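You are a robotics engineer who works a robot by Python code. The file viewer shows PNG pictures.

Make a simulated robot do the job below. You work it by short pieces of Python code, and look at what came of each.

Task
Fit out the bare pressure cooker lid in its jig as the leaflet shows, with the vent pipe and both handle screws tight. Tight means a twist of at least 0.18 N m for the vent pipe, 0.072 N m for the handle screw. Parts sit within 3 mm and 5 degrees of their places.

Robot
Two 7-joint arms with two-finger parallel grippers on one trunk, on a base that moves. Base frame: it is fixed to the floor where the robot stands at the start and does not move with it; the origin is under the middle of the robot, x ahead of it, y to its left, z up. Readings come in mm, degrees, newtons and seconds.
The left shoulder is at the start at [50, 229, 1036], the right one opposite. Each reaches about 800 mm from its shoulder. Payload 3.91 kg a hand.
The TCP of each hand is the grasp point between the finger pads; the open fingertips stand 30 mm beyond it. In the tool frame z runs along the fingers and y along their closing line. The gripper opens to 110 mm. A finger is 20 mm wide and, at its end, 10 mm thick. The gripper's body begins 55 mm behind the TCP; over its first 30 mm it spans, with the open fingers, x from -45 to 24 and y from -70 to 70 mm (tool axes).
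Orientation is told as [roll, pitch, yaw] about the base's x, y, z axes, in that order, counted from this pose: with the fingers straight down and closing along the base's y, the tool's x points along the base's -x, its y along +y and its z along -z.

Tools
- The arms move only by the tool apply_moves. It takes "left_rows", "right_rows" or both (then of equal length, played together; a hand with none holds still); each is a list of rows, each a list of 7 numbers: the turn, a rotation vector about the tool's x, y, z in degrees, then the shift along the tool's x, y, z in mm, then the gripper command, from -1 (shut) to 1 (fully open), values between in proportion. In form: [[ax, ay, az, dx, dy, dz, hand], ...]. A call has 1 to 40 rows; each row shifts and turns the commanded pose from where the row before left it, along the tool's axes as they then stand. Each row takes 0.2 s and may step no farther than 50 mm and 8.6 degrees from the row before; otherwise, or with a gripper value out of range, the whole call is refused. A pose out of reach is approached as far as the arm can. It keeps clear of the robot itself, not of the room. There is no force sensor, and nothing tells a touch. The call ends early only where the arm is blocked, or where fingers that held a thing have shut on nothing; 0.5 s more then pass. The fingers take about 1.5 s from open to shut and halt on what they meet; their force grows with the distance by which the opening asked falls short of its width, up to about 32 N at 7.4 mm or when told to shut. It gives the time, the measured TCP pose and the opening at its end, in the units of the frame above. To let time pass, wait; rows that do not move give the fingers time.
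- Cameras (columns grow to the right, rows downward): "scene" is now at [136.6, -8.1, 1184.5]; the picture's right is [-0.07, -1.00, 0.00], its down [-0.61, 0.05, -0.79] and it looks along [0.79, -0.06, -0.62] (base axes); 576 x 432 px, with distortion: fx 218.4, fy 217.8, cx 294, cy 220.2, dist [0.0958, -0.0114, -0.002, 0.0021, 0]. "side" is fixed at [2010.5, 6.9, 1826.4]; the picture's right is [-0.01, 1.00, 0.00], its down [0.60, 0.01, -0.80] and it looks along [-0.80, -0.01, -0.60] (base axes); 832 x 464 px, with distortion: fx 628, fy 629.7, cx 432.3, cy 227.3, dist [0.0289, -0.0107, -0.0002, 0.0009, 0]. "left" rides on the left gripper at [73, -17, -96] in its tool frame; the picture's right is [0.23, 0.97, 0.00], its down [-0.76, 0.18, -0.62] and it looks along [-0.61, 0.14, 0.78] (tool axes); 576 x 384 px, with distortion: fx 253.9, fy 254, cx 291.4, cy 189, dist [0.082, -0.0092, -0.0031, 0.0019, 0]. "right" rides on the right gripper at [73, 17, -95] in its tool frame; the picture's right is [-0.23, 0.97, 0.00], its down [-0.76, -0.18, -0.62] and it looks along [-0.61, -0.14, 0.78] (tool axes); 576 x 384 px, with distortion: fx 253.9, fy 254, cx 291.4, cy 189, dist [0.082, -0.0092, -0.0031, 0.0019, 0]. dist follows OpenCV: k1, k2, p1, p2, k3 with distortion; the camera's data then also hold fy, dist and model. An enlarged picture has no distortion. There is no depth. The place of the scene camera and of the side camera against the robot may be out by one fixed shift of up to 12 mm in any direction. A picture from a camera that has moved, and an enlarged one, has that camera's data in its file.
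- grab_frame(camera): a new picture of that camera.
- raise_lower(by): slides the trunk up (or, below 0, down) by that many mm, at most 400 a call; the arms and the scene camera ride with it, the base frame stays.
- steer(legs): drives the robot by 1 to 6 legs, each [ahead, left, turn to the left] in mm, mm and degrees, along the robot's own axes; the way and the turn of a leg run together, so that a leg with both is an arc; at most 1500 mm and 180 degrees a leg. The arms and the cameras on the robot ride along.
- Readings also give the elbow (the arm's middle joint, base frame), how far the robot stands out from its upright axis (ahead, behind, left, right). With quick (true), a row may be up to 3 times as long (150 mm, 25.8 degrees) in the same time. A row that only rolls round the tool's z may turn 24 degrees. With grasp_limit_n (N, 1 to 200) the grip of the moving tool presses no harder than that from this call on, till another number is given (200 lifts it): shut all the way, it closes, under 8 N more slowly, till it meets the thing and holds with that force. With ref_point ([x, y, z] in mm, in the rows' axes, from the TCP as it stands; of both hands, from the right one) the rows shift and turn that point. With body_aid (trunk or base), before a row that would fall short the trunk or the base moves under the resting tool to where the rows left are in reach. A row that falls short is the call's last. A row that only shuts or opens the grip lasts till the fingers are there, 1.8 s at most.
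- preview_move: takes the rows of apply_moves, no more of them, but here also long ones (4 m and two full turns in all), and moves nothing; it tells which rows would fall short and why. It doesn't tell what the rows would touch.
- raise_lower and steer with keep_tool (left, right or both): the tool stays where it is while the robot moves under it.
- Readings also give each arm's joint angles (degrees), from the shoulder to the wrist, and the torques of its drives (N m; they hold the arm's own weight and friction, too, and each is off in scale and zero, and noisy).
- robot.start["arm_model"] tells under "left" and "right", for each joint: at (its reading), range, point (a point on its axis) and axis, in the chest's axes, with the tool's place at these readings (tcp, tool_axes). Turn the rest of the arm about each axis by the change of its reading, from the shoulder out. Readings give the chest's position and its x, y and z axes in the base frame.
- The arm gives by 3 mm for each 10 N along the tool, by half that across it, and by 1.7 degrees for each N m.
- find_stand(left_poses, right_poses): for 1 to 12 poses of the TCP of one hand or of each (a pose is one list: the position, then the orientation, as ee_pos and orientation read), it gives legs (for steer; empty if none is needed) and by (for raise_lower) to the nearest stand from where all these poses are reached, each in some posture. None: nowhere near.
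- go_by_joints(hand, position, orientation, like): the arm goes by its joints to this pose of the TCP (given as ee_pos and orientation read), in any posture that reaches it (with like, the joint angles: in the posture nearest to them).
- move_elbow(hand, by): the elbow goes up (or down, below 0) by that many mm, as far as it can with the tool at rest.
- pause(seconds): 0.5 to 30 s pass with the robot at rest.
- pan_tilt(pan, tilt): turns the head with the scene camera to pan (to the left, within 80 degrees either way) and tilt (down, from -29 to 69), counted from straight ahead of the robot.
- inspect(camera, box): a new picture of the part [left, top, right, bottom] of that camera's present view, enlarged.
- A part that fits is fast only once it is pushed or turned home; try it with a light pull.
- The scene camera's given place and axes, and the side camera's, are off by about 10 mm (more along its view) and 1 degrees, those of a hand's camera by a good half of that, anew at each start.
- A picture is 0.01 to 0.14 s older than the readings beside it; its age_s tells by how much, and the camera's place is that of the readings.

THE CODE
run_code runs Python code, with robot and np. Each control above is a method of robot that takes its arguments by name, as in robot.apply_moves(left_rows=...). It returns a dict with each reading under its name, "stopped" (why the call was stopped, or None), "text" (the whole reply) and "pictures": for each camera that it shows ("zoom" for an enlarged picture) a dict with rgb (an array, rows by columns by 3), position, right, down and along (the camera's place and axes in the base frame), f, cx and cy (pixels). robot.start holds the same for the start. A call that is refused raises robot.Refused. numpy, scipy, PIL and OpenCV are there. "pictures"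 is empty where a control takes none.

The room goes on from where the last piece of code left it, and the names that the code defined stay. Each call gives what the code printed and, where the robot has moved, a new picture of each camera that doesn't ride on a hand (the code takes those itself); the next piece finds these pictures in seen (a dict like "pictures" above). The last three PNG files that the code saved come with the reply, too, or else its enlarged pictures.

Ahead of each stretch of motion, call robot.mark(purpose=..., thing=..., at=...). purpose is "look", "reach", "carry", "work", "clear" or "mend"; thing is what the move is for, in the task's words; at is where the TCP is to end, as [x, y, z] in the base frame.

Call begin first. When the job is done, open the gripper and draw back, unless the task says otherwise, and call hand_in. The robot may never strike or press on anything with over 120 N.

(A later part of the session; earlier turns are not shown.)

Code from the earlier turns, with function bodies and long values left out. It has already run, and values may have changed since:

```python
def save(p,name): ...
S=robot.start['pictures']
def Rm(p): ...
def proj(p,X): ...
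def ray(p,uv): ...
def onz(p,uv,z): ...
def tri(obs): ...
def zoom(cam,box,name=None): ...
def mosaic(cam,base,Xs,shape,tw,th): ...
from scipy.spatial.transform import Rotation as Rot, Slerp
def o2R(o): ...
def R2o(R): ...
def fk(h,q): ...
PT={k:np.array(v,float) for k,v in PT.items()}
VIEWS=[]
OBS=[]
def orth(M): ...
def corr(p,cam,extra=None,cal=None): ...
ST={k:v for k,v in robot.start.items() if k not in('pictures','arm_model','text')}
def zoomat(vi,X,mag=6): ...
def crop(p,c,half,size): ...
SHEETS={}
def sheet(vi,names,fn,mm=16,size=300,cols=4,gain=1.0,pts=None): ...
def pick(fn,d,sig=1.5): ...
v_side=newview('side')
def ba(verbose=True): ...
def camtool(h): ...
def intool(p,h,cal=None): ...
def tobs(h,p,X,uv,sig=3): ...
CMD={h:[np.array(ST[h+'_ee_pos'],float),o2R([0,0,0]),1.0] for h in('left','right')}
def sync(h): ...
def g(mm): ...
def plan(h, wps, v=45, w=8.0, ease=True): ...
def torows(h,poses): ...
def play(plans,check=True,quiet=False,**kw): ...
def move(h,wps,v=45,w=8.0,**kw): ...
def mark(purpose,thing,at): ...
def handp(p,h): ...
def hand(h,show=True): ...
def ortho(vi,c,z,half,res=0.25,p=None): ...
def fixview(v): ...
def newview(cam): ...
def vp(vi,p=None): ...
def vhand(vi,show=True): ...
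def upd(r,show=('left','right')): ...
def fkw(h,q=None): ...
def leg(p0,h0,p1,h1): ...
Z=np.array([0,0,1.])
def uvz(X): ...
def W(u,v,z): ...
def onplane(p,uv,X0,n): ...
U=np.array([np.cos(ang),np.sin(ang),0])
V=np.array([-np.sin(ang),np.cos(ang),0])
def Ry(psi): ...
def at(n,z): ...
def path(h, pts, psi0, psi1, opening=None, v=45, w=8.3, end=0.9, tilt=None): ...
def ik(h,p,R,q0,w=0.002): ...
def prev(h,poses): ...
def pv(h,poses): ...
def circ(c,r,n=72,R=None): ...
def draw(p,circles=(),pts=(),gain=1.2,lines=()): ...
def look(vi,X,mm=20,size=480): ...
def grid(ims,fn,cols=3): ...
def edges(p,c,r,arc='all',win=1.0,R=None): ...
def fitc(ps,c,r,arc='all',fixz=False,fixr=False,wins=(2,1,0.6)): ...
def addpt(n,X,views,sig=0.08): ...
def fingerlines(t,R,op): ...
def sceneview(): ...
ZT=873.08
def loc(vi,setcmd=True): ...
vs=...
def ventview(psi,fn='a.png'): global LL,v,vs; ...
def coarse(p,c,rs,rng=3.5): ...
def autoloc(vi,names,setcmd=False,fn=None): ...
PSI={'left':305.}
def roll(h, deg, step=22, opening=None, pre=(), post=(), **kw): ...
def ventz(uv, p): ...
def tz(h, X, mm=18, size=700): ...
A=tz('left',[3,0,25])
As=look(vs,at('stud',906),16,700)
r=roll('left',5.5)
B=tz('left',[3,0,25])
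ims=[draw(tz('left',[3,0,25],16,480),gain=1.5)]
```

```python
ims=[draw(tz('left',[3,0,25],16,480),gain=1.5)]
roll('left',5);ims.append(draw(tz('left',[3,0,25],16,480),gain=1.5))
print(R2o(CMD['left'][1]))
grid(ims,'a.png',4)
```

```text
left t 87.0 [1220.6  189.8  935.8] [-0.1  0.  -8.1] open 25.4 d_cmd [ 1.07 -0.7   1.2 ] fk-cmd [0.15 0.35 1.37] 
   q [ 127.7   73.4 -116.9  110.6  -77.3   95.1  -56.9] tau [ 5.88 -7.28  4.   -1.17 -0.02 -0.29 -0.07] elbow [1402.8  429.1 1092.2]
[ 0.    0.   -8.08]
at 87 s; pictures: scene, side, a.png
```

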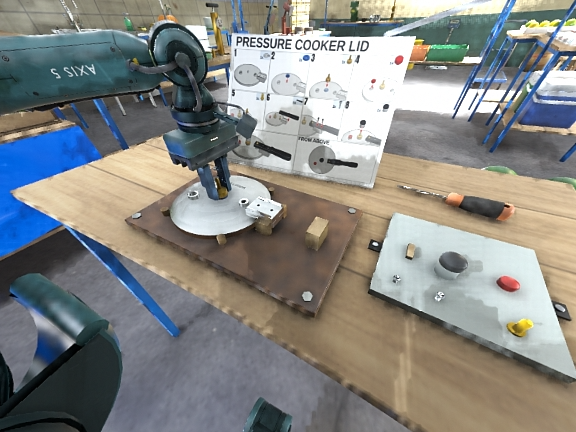

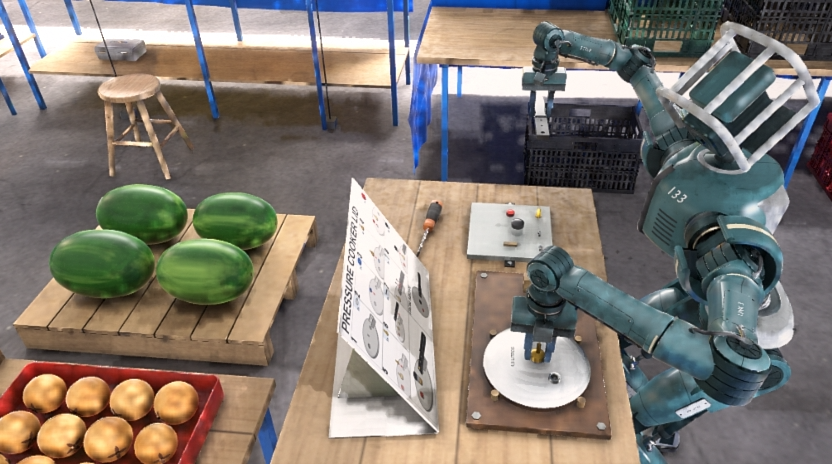

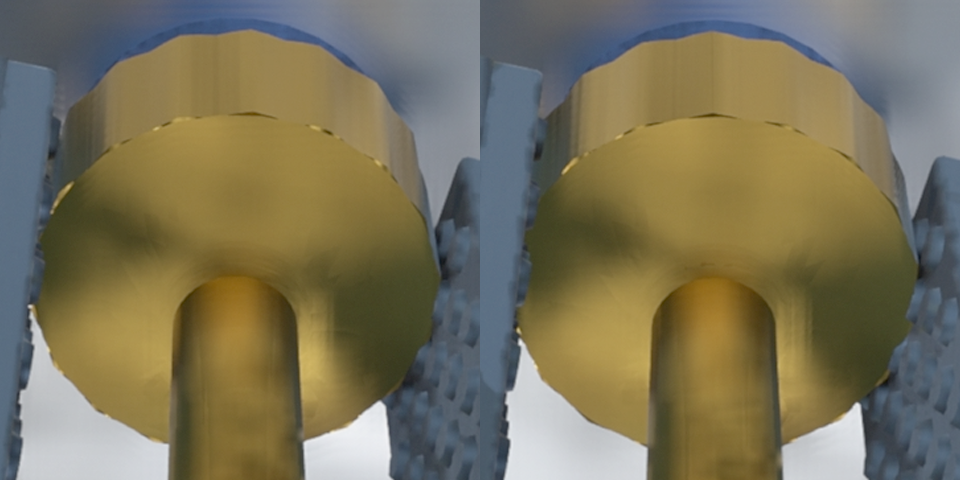

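```python
ims=[draw(tz('left',[3,0,25],16,480),gain=1.5)]
def slowtwist(h,steps,**kw):
    p,R,gr=CMD[h];a=np.cumsum(steps)
    r=play({h:[(p,R@Rot.from_euler('z',x,degrees=True).as_matrix(),gr) for x in a]},**kw);PSI[h]-=a[-1]
    print('cmd yaw',R2o(CMD[h][1])[2],'fk yaw',R2o(fkw(h)[1])[2]);return r
slowtwist('left',[0,1.5,1.5,1,0.6,0.4],grasp_limit_n=22);ims.append(draw(tz('left',[3,0,25],16,480),gain=1.5))
grid(ims,'a.png',4)
```

```text
left t 88.4 [1219.6  190.5  934.4] [ -0.3   0.  -12.1] open 25.4 d_cmd [ 0.07  0.   -0.2 ] fk-cmd [0.12 0.19 1.17] 
   q [ 127.3   73.4 -116.5  110.5  -77.3   95.2  -61. ] tau [ 5.82 -7.36  3.88 -0.96  0.07 -0.02 -0.23] elbow [1402.8  429.1 1092.2]
cmd yaw -13.075689419786507 fk yaw -12.132232467838747
at 88 s; pictures: scene, side, a.png
```

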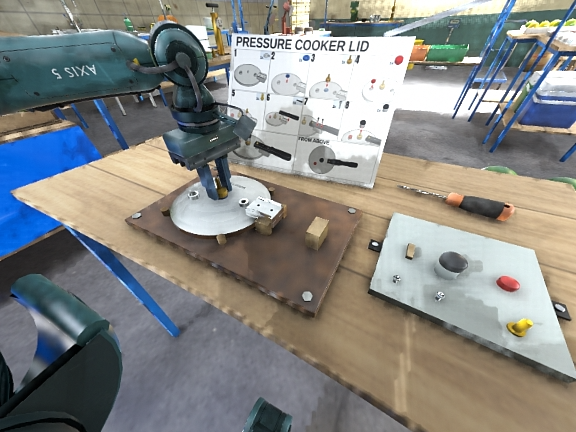

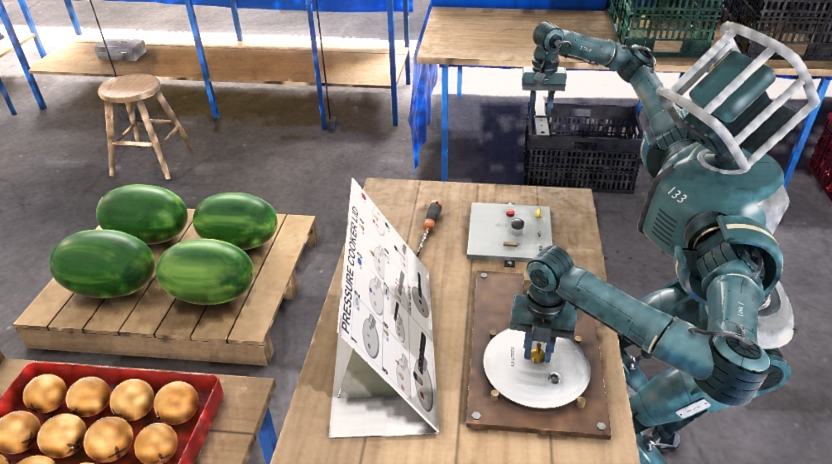

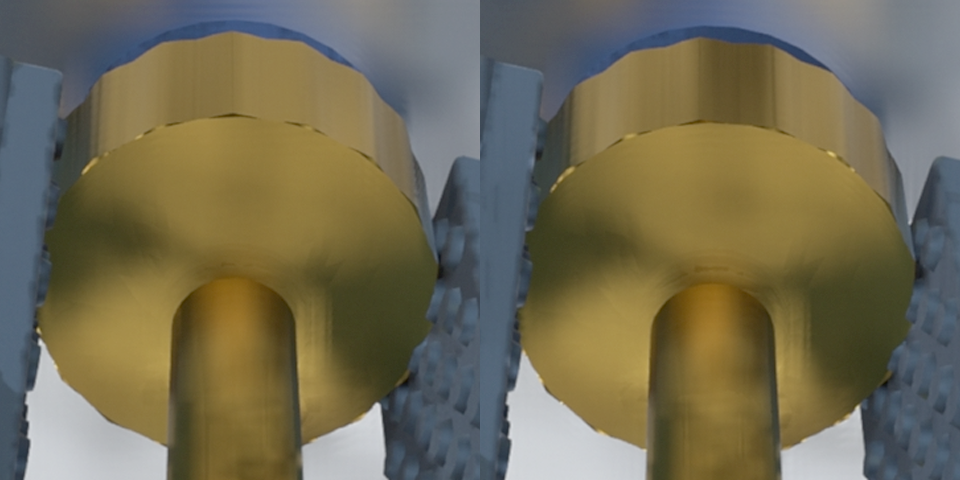

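```python
ims=[ims[-1]]
slowtwist('left',[1,2,1.5,1,0.5],grasp_limit_n=28);ims.append(draw(tz('left',[3,0,25],16,480),gain=1.5))
upd(robot.pause(seconds=0.5),('left',));print('fk yaw',R2o(fkw('left')[1])[2]);ims.append(draw(tz('left',[3,0,25],16,480),gain=1.5))
grid(ims,'a.png',4)
```

```text
left t 89.6 [1219.9  188.8  937. ] [ -0.2  -0.2 -18.2] open 25.4 d_cmd [ 0.37 -1.7   2.4 ] fk-cmd [ 0.15 -0.03  1.3 ] 
   q [ 126.8   73.4 -115.9  110.5  -77.5   95.4  -67. ] tau [ 6.37 -7.6   4.22  0.06  0.47  0.43 -0.26] elbow [1403.9  428.3 1093.7]
cmd yaw -19.075689419786503 fk yaw -18.216026788600466
left t 90.1 [1219.8  188.8  937. ] [ -0.2  -0.3 -18.5] open 25.4 d_cmd [ 0.27 -1.7   2.4 ] fk-cmd [-0.27  0.17  1.25] 
   q [ 126.7   73.3 -115.8  110.6  -77.6   95.5  -67.3] tau [ 6.78 -6.81  4.17 -0.02  0.59  0.28 -0.23] elbow [1400.2  428.3 1092.8]
fk yaw -18.700675294639566
at 90 s; pictures: scene, side, a.png
```

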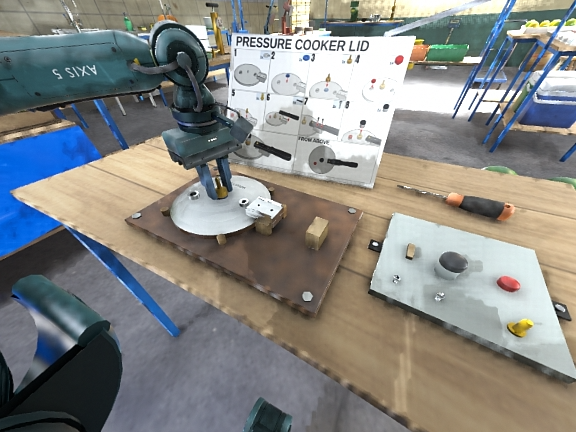

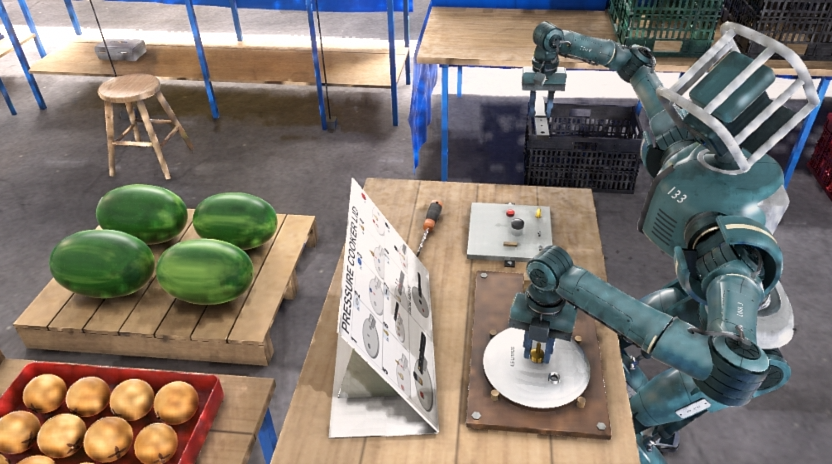

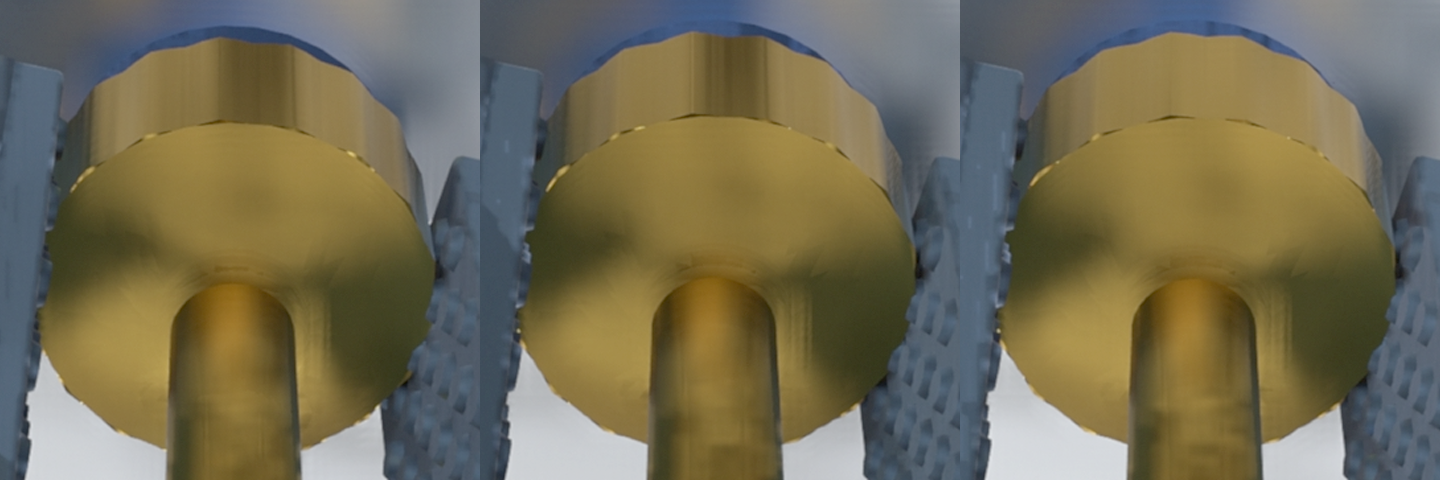

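```python
print(PSI)
mark('clear','vent pipe',at('stud',985))
move('left',[(None,None,36)],quiet=True)
mark('reach','red plug',at('red',ZT+31.5))
play({'left':path('left',[at('stud',980),at('stud',990)-30*U,at('red',975)+30*U,at('red',950),at('red',922)],PSI['left'],90,33)});PSI['left']=90
v=newview('left');save(VIEWS[v]['p'],'b.png');vs=sceneview()
sheet(v,['pin','tray_nl','tray_nr','red'],'s.png',size=400,cols=4,gain=1.2)
PT['vtop']=at('stud',942.3)
sheet(v_side,['h1','h2','bossP','bossR','vtop','b4'],'s2.png',size=320,cols=6,gain=1.0,mm=14)
```

```text
{'left': np.float64(76.5)}
left t 95.2 [726.6 187.1 921.5] [ 0.1 -0.1 -5.8] open 33.3 d_cmd [-0.76 -1.28 -0.5 ] fk-cmd [0.03 0.96 1.32] 
   q [ 113.2  -11.5 -107.7   64.3  -59.3   81.4  -20.2] tau [12.01  4.42  3.51 -3.23  0.02 -0.06  0.03] elbow [1012.9  274.9 1148.9]
at 95 s; pictures: scene, side, b.png, s.png, s2.png
```

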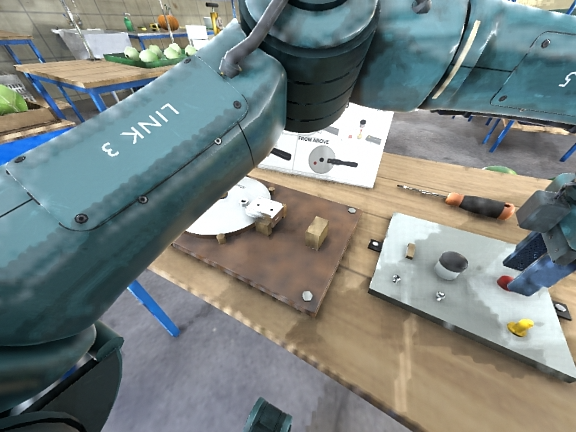

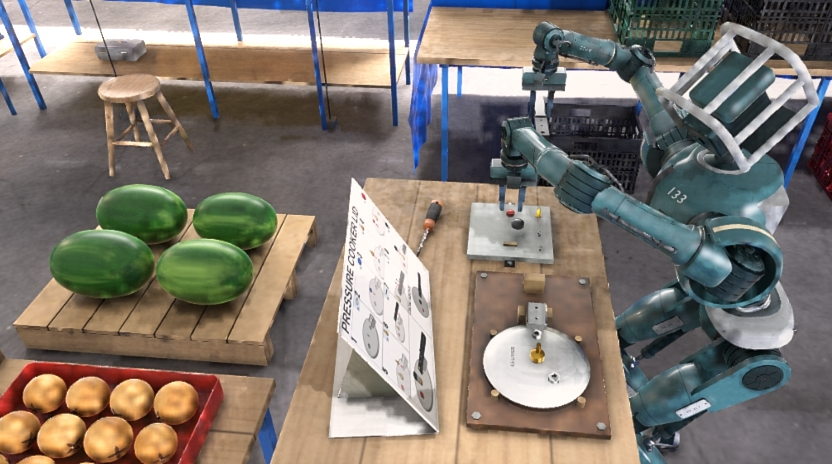

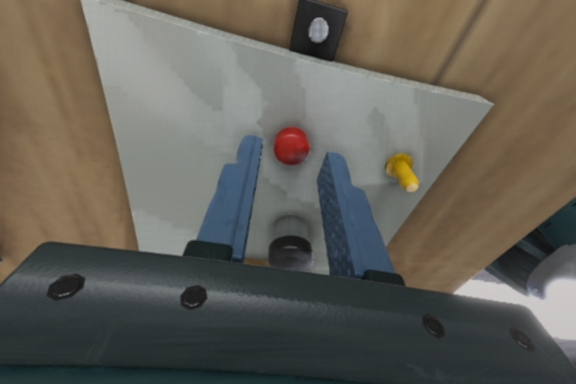

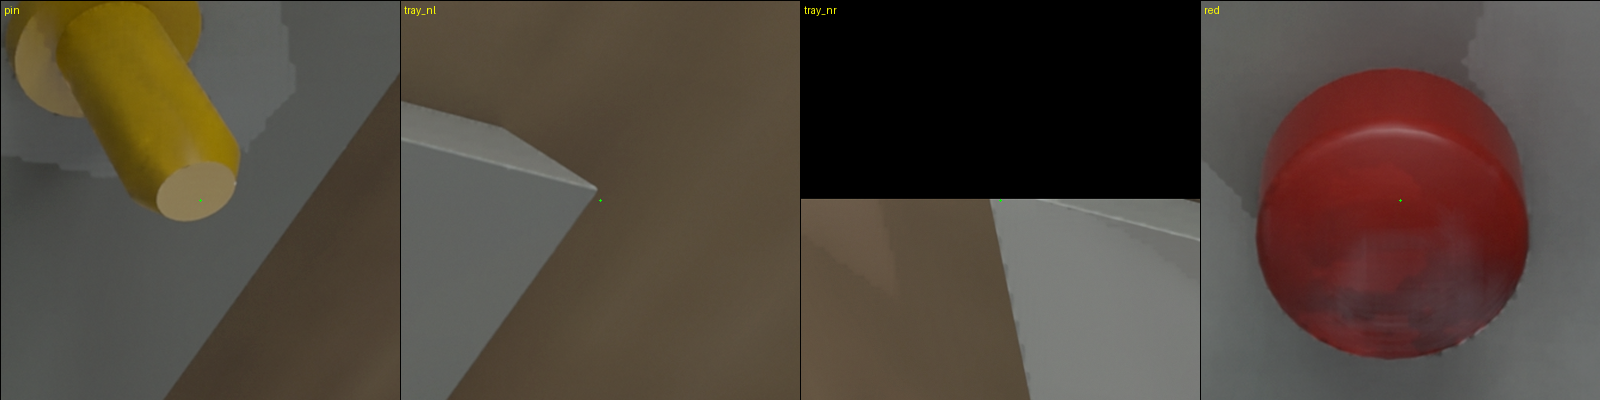

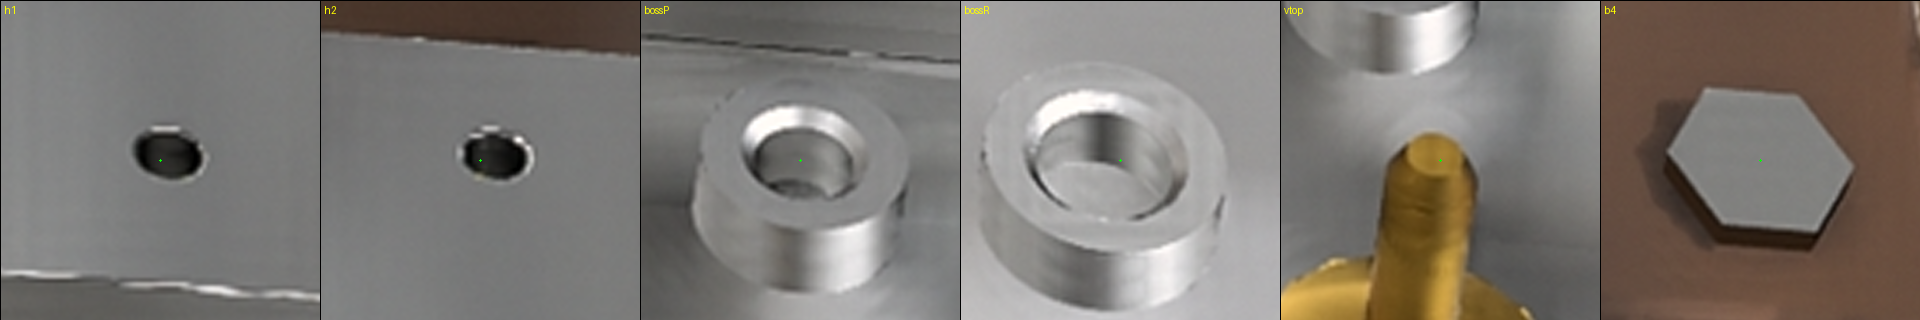

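```python
LID=['h1','h2','bossP','bossR','stud','vtop'];LID0={n:PT[n].copy() for n in LID}
def rigid2(A,B):
    A=np.array(A)[:,:2];B=np.array(B)[:,:2];a=A-A.mean(0);b=B-B.mean(0)
    th=np.arctan2((a[:,0]*b[:,1]-a[:,1]*b[:,0]).sum(),(a*b).sum());M=np.array([[np.cos(th),-np.sin(th)],[np.sin(th),np.cos(th)]])
    print('rot',np.degrees(th),'res',np.linalg.norm(a@M.T-b,axis=1));return lambda X:np.r_[M@(X[:2]-A.mean(0))+B.mean(0),X[2]]
def lidupd(fn,d):
    vi,cells,size,cols=SHEETS[fn];A=[];B=[]
    for n,uv in d.items():
        q=cells[int(uv[1]//size)*cols+int(uv[0]//size)][1];B.append(onz(vp(vi,q),(uv[0]%size,uv[1]%size),LID0[n][2]));A.append(LID0[n])
    T=rigid2(A,B)
    for n in LID: PT[n]=T(LID0[n]);print(n,PT[n],PT[n]-LID0[n])
lidupd('s2.png',{'h1':(169.5,154),'h2':(495.5,154.5),'bossP':(805,154),'bossR':(1106.5,155)})
pick('s.png',{'pin':(196,191),'tray_nl':(598,189)})
q=look(v,PT['red'],16,500);c,_=fitc([q],PT['red']-0.8*U-0.5*V,10.42,'near',fixz=True,fixr=True);p0=vp(v);cc=Rm(p0)@(c-p0['position']);OBS.append((v,'red',cc[:2]/cc[2],0.1/cc[2]))
loc(v)
mark('reach','red plug',at('red',ZT+31.5))
play({'left':path('left',[at('red',ZT+31.5)],90,90)},quiet=True)
move('left',[(None,None,0)],grasp_limit_n=30)
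pt=tz('left',[0,0,27],18,640);cr,_=fitc([pt],[0,0,31.5],10.42,'near',fixz=True,fixr=True)
if 17<ST['left_opening']<22:
    mark('carry','red plug',at('bossR',938.6))
    play({'left':path('left',[at('red',935),at('red',985)+40*U+5*V,at('stud',1000)+45*V-20*U,at('bossR',990),at('bossR',952)],90,90)})
    v=newview('left');save(VIEWS[v]['p'],'b.png');vs=sceneview()
    X=at('bossR',952-31.5)
    LL=[look(vv,X-4*Z,22,640) for vv in(v,v_side,vs)]
    pt=intool(LL[0],'left')
    grid([draw(pt,[(cr,10.42)])]+[draw(q,[(X,10.42),(PT['bossR'],10.55),(PT['bossR'],7.18)]) for q in LL[1:]],'a.png')
    sheet(v,['vtop','b3','b4'],'s.png',size=400,cols=4)
```

```text
rot -0.8374797876859694 res [0.06 0.02 0.09 0.06]
h1 [1125.26  200.79  911.09] [-0.72  0.99  0.  ]
h2 [1095.53  204.06  911.12] [-0.67  1.42  0.  ]
bossP [1160.95  196.6   907.09] [-0.77  0.46  0.  ]
bossR [1266.52  214.99  907.12] [-0.49 -1.08  0.  ]
stud [1218.66  190.12  910.73] [-0.86 -0.38  0.  ]
vtop [1218.66  190.12  942.3 ] [-0.86 -0.38  0.  ]
fit [726.55 187.56 873.08  10.42] n 34 med 0.025
e [ 0.6   0.61  0.63 -0.03  0.02  0.01] res [-0.21  0.16 -0.09 -0.09  0.4   0.07]
left seen at [727.94 188.14 921.58] [ 0.21 -0.06 -5.83] d_cmd [ 0.58 -0.24 -0.42]
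left t 96.7 [728.8 186.7 904.5] [ 0.1 -0.1 -5.7] open 19.6 d_cmd [ 1.44 -1.68 -0.08] fk-cmd [ 0.09 -0.06  2.3 ] 
   q [ 111.7  -11.6 -108.7   64.9  -60.4   79.8  -19.8] tau [11.65  3.48  3.48 -3.69  0.   -0.04  0.  ] elbow [1012.3  274.5 1141.8]
fit [ 1.16 -0.08 31.5  10.42] n 31 med 0.026
left t 101.0 [1265.6  215.   951.5] [ 0.  -0.1 -5.8] open 19.6 d_cmd [-0.92  0.01 -0.5 ] fk-cmd [-0.98  1.23  0.69] 
   q [ 133.3   81.7 -116.9  111.3  -78.7  103.   -60.6] tau [ 6.09 -8.68  4.28 -1.55  0.11  0.02  0.01] elbow [1417.2  464.8 1072.3]
at 101 s; pictures: scene, side, b.png, a.png, s.png
```

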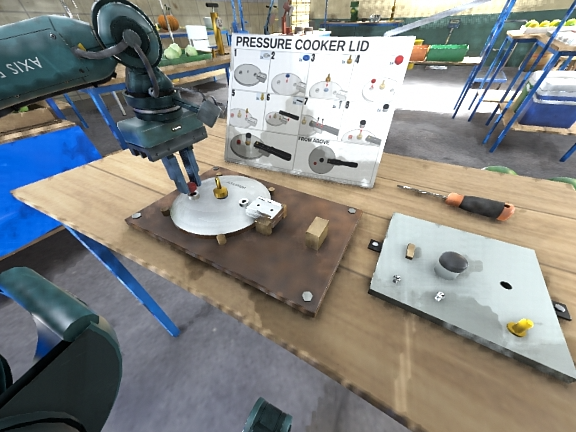

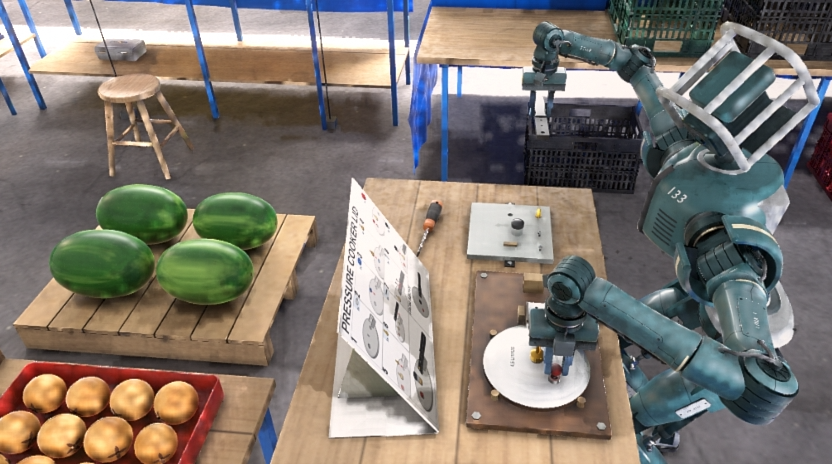

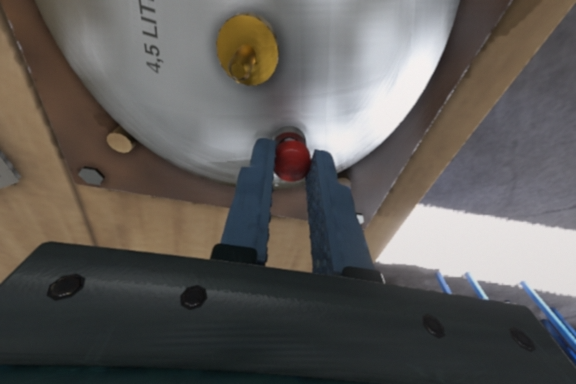

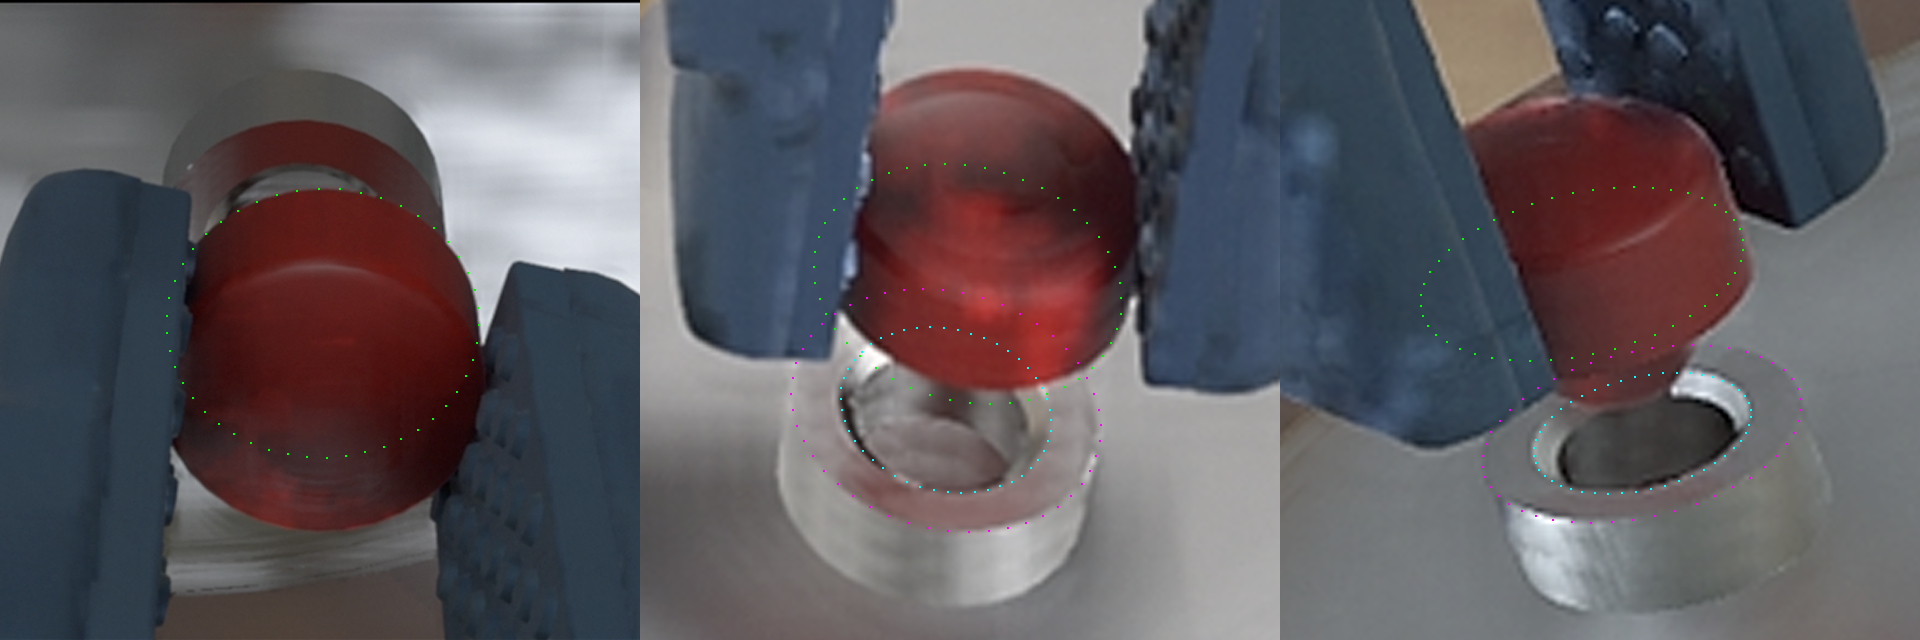

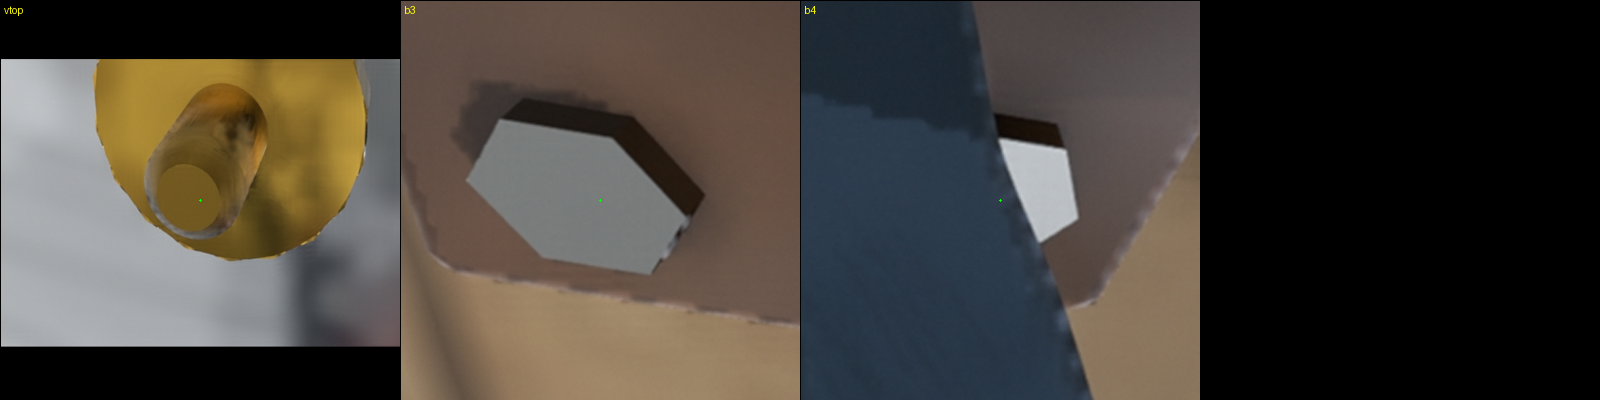

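```python
pick('s.png',{'vtop':(188,198),'b3':(577,197.5)})
t,R=loc(v,False);print('by hand cam',t+R@cr)
c1,_=fitc(LL[1:],X-1.5*U+1*V,10.42,lambda d,k:k>0.3,fixr=True,wins=(1.5,.8,.5))
cbt,_=fitc([pt],R.T@(PT['bossR']-t),10.55,'near',fixr=True,fixz=True,wins=(1,.5))
print(PT['bossR'],R.T@(PT['bossR']-t))
grid([draw(pt,[(cr,10.42),(cbt,10.55)])]+[draw(q,[(c1,10.42),(t+R@cr,10.42),(c1-7*Z,4.2)]) for q in LL[1:]],'a.png')
```

```text
e [ 0.73 -0.12  0.52 -0.03  0.12 -0.05] res [-0.24 -0.33  0.42  0.3 ]
left seen at [1265.99  215.75  951.61] [ 0.16 -0.07 -5.81] d_cmd [-0.54  0.77 -0.39]
by hand cam [1264.87  215.88  920.1 ]
fit [1264.97  215.99  919.9    10.42] n 48 med 0.049
fit [-0.9  -1.02 44.49 10.55] n 29 med 0.015
[1266.52  214.99  907.12] [-0.56 -0.83 44.49]
at 101 s; pictures: a.png
```

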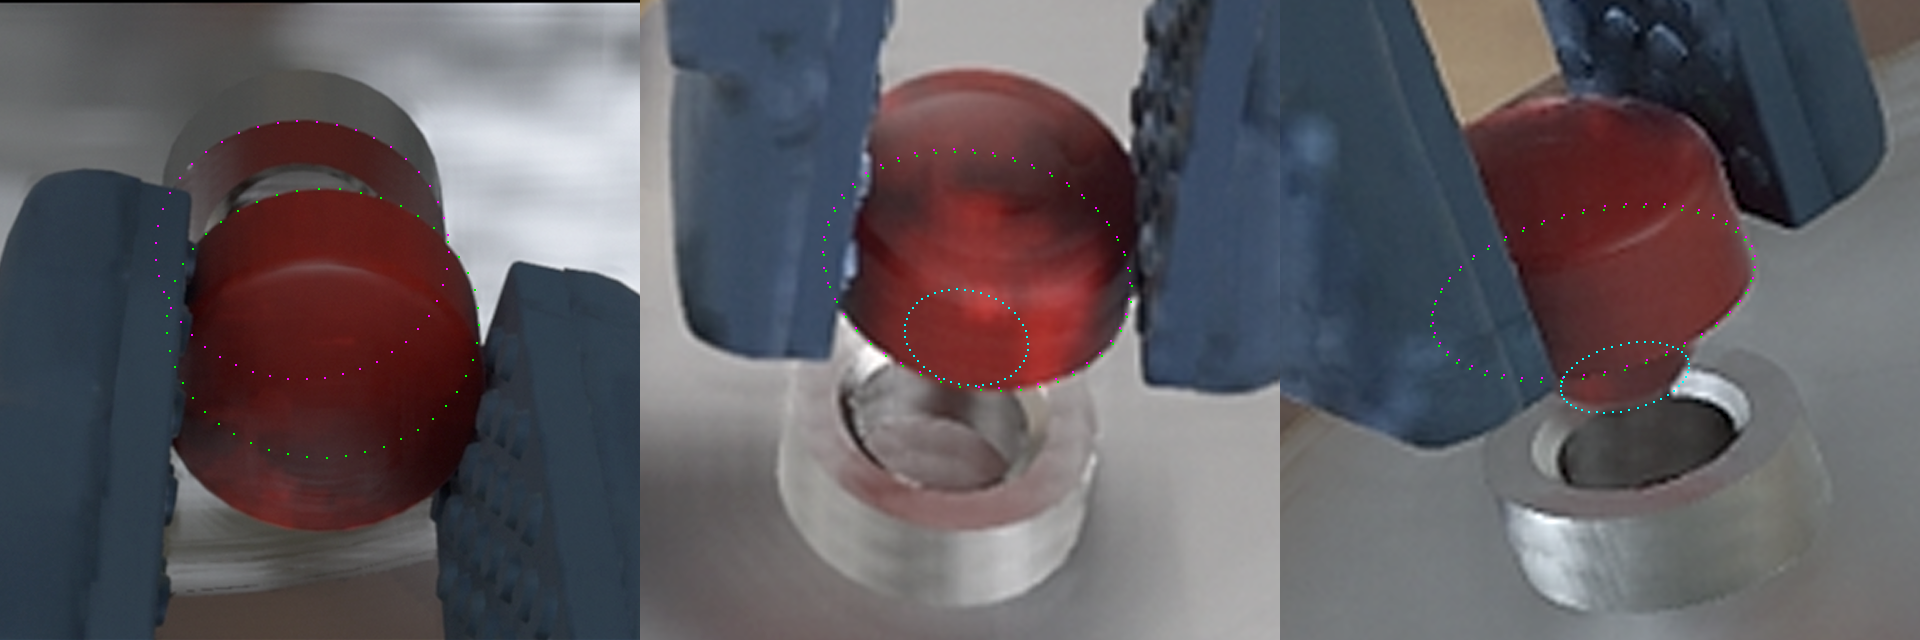

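```python
CMD['left'][0]=t.copy();seat=t+np.array([1.75,-1.0,-12.9])
mark('carry','red plug',seat)
move('left',[(seat+9*Z,None,None,5),(seat,None,None,3)],quiet=True)
mark('work','red plug',seat)
move('left',[(seat-5.5*Z,None,None,2)])
def redview():
    global v,vs,LL
    v=newview('left');vs=sceneview();X=PT['bossR']
    LL=[look(vv,X,20,640) for vv in(v,v_side,vs)];pt=intool(LL[0],'left')
    grid([draw(pt,[(cr,10.42)])]+[draw(q,[(X,10.5),(X-9*Z,10.5)]) for q in LL[1:]],'a.png')
redview()
```

```text
left t 102.9 [1268.5  214.2  939.2] [ 0.1 -0.3 -5.6] open 19.6 d_cmd [ 0.76 -0.55  5.99] fk-cmd [-0.48 -0.22  6.23] 
   q [ 131.6   82.4 -117.3  111.7  -80.1  101.2  -61. ] tau [ 3.16 -6.98  2.18 -0.15  0.2  -0.52 -0.02] elbow [1419.9  465.4 1067. ]
at 103 s; pictures: scene, side, a.png
```

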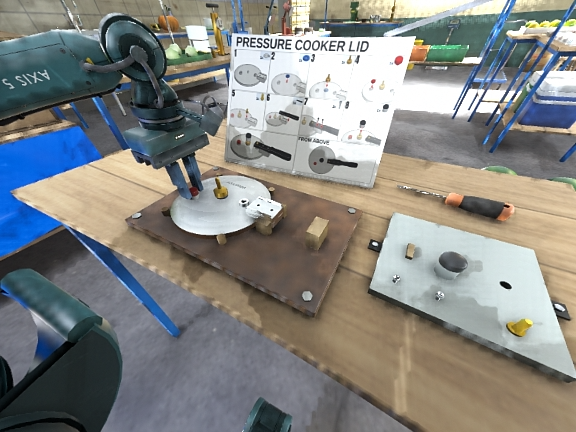

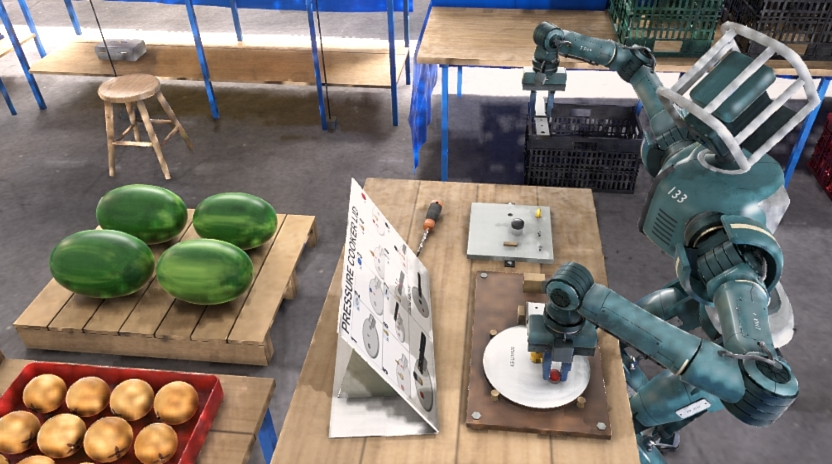

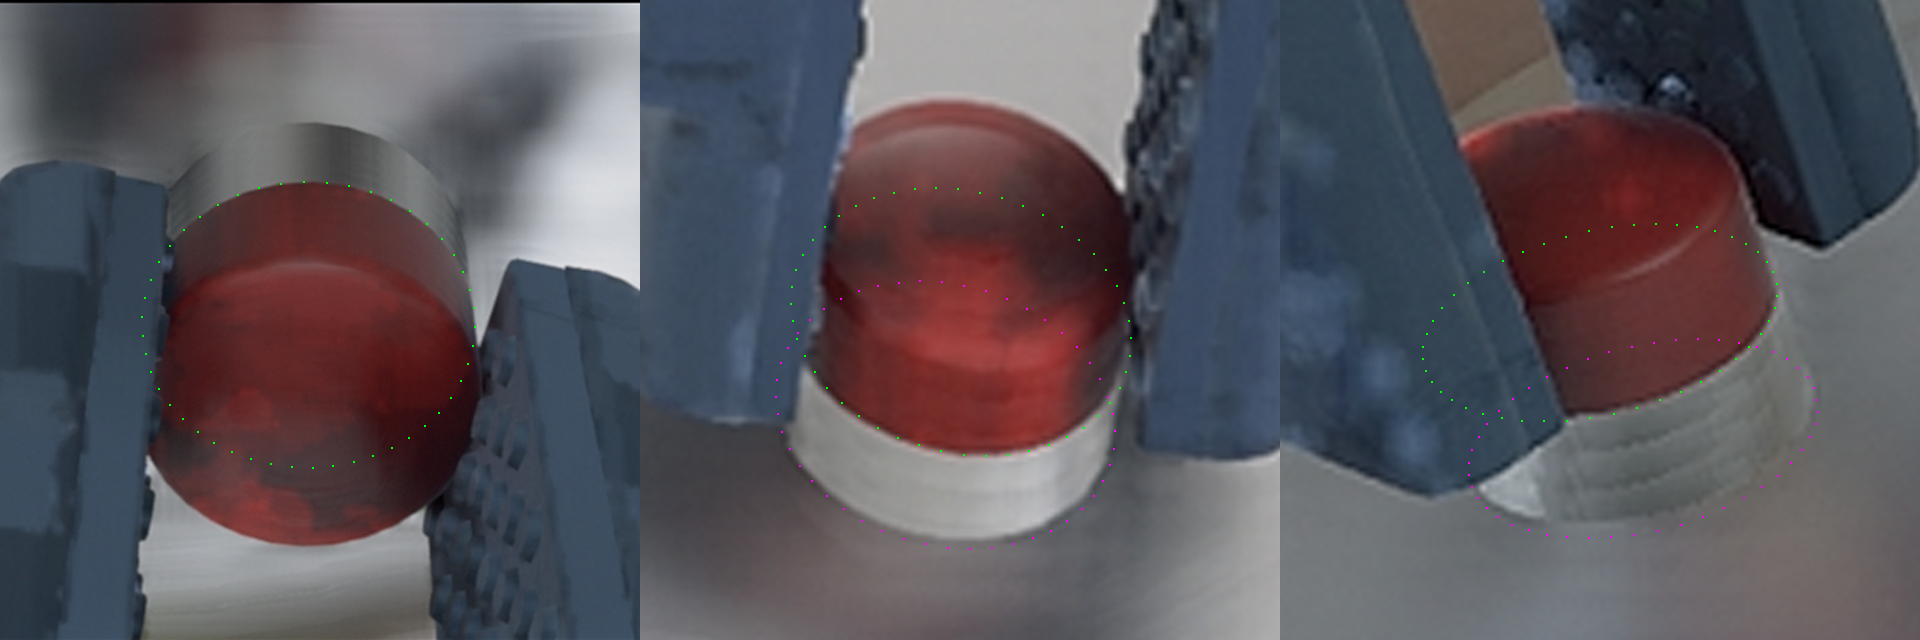

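```python
mark('work','red plug',seat+2*Z)
move('left',[(seat+2.0*Z,None,None,3)])
redview()
```

```text
left t 103.8 [1267.7  212.4  940.5] [ 0.2 -0.1 -5.7] open 19.6 d_cmd [-0.04 -2.35 -0.21] fk-cmd [-0.6   0.34  0.36] 
   q [ 131.6   82.4 -117.   111.6  -79.8  101.5  -61. ] tau [ 6.86 -9.37  4.92 -1.63  0.02  0.2   0.04] elbow [1419.9  465.4 1067. ]
at 104 s; pictures: scene, side, a.png
```

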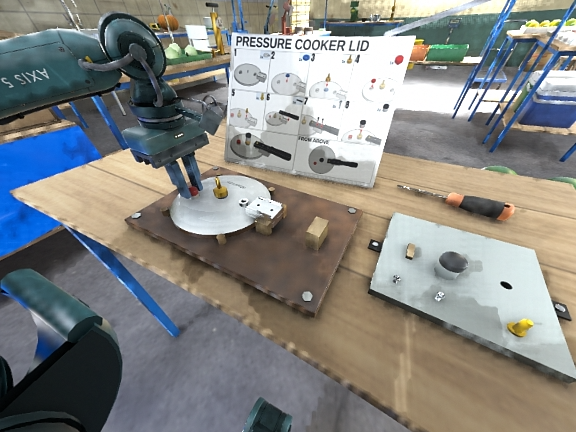

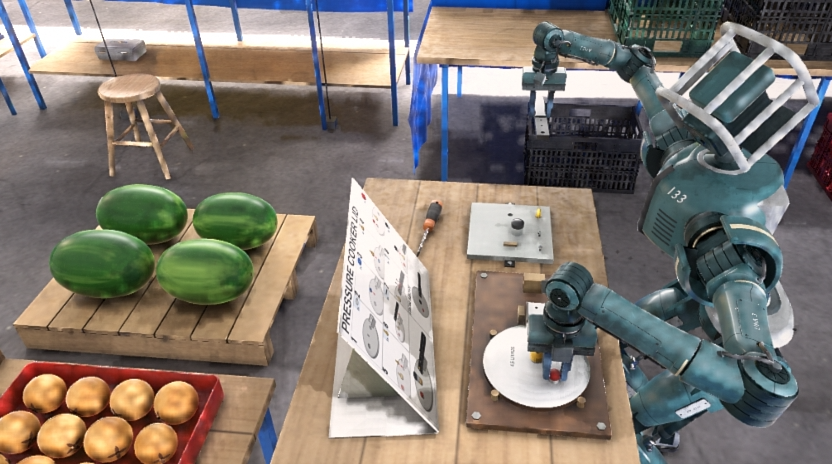

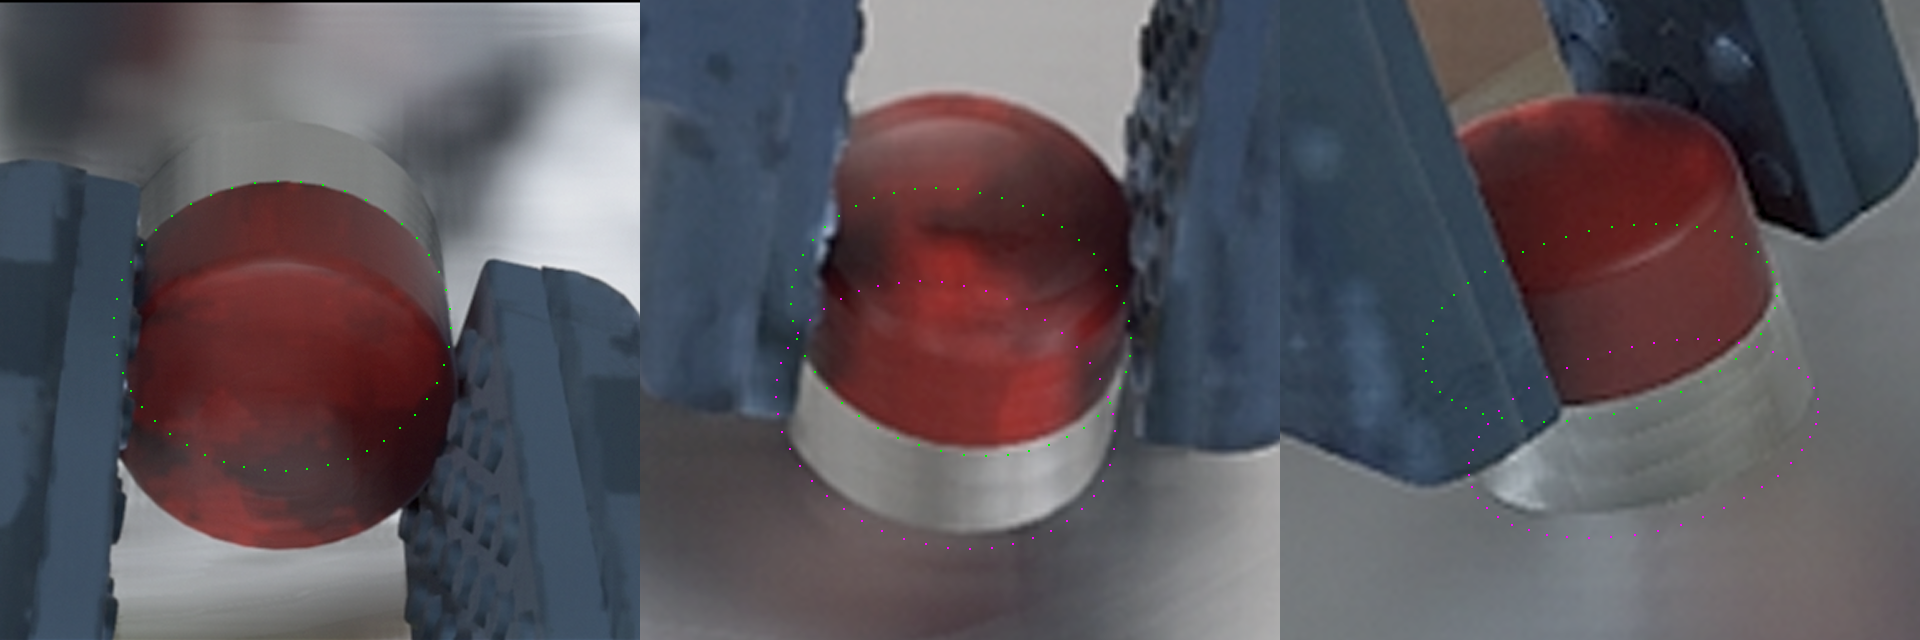

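```python
mark('clear','red plug',seat+50*Z)
move('left',[(seat-0.3*Z,None,None),(None,None,30)],quiet=True)
mark('reach','yellow pin',at('pin',ZT+38))
ps=path('left',[seat+45*Z,at('stud',1000)+30*V,at('pin',980)+30*U,at('pin',955),at('pin',932)],90,90)
ps=[(p,R,g(30) if i<4 else g(22)) for i,(p,R,_) in enumerate(ps)]
play({'left':ps})
v=newview('left');save(VIEWS[v]['p'],'b.png');vs=sceneview()
sheet(v,['pin','tray_nl','screwA','screwB'],'s.png',size=400,cols=4,gain=1.2)
sheet(v_side,['h1','h2','bossP','bossR','vtop','b4'],'s2.png',size=320,cols=6,gain=1.0,mm=14)
```

```text
left t 108.8 [734.6 255.3 932.4] [ 0.1 -0.1 -5.4] open 21.5 d_cmd [ 0.45 -2.58  0.4 ] fk-cmd [ 0.62 -1.2  -0.19] 
   q [ 119.1   -8.6 -105.8   80.7  -57.4   77.1   -8.1] tau [10.09  5.57  3.62 -3.51  0.02 -0.07  0.02] elbow [1028.2  287.6 1178.6]
at 109 s; pictures: scene, side, b.png, s.png, s2.png
```

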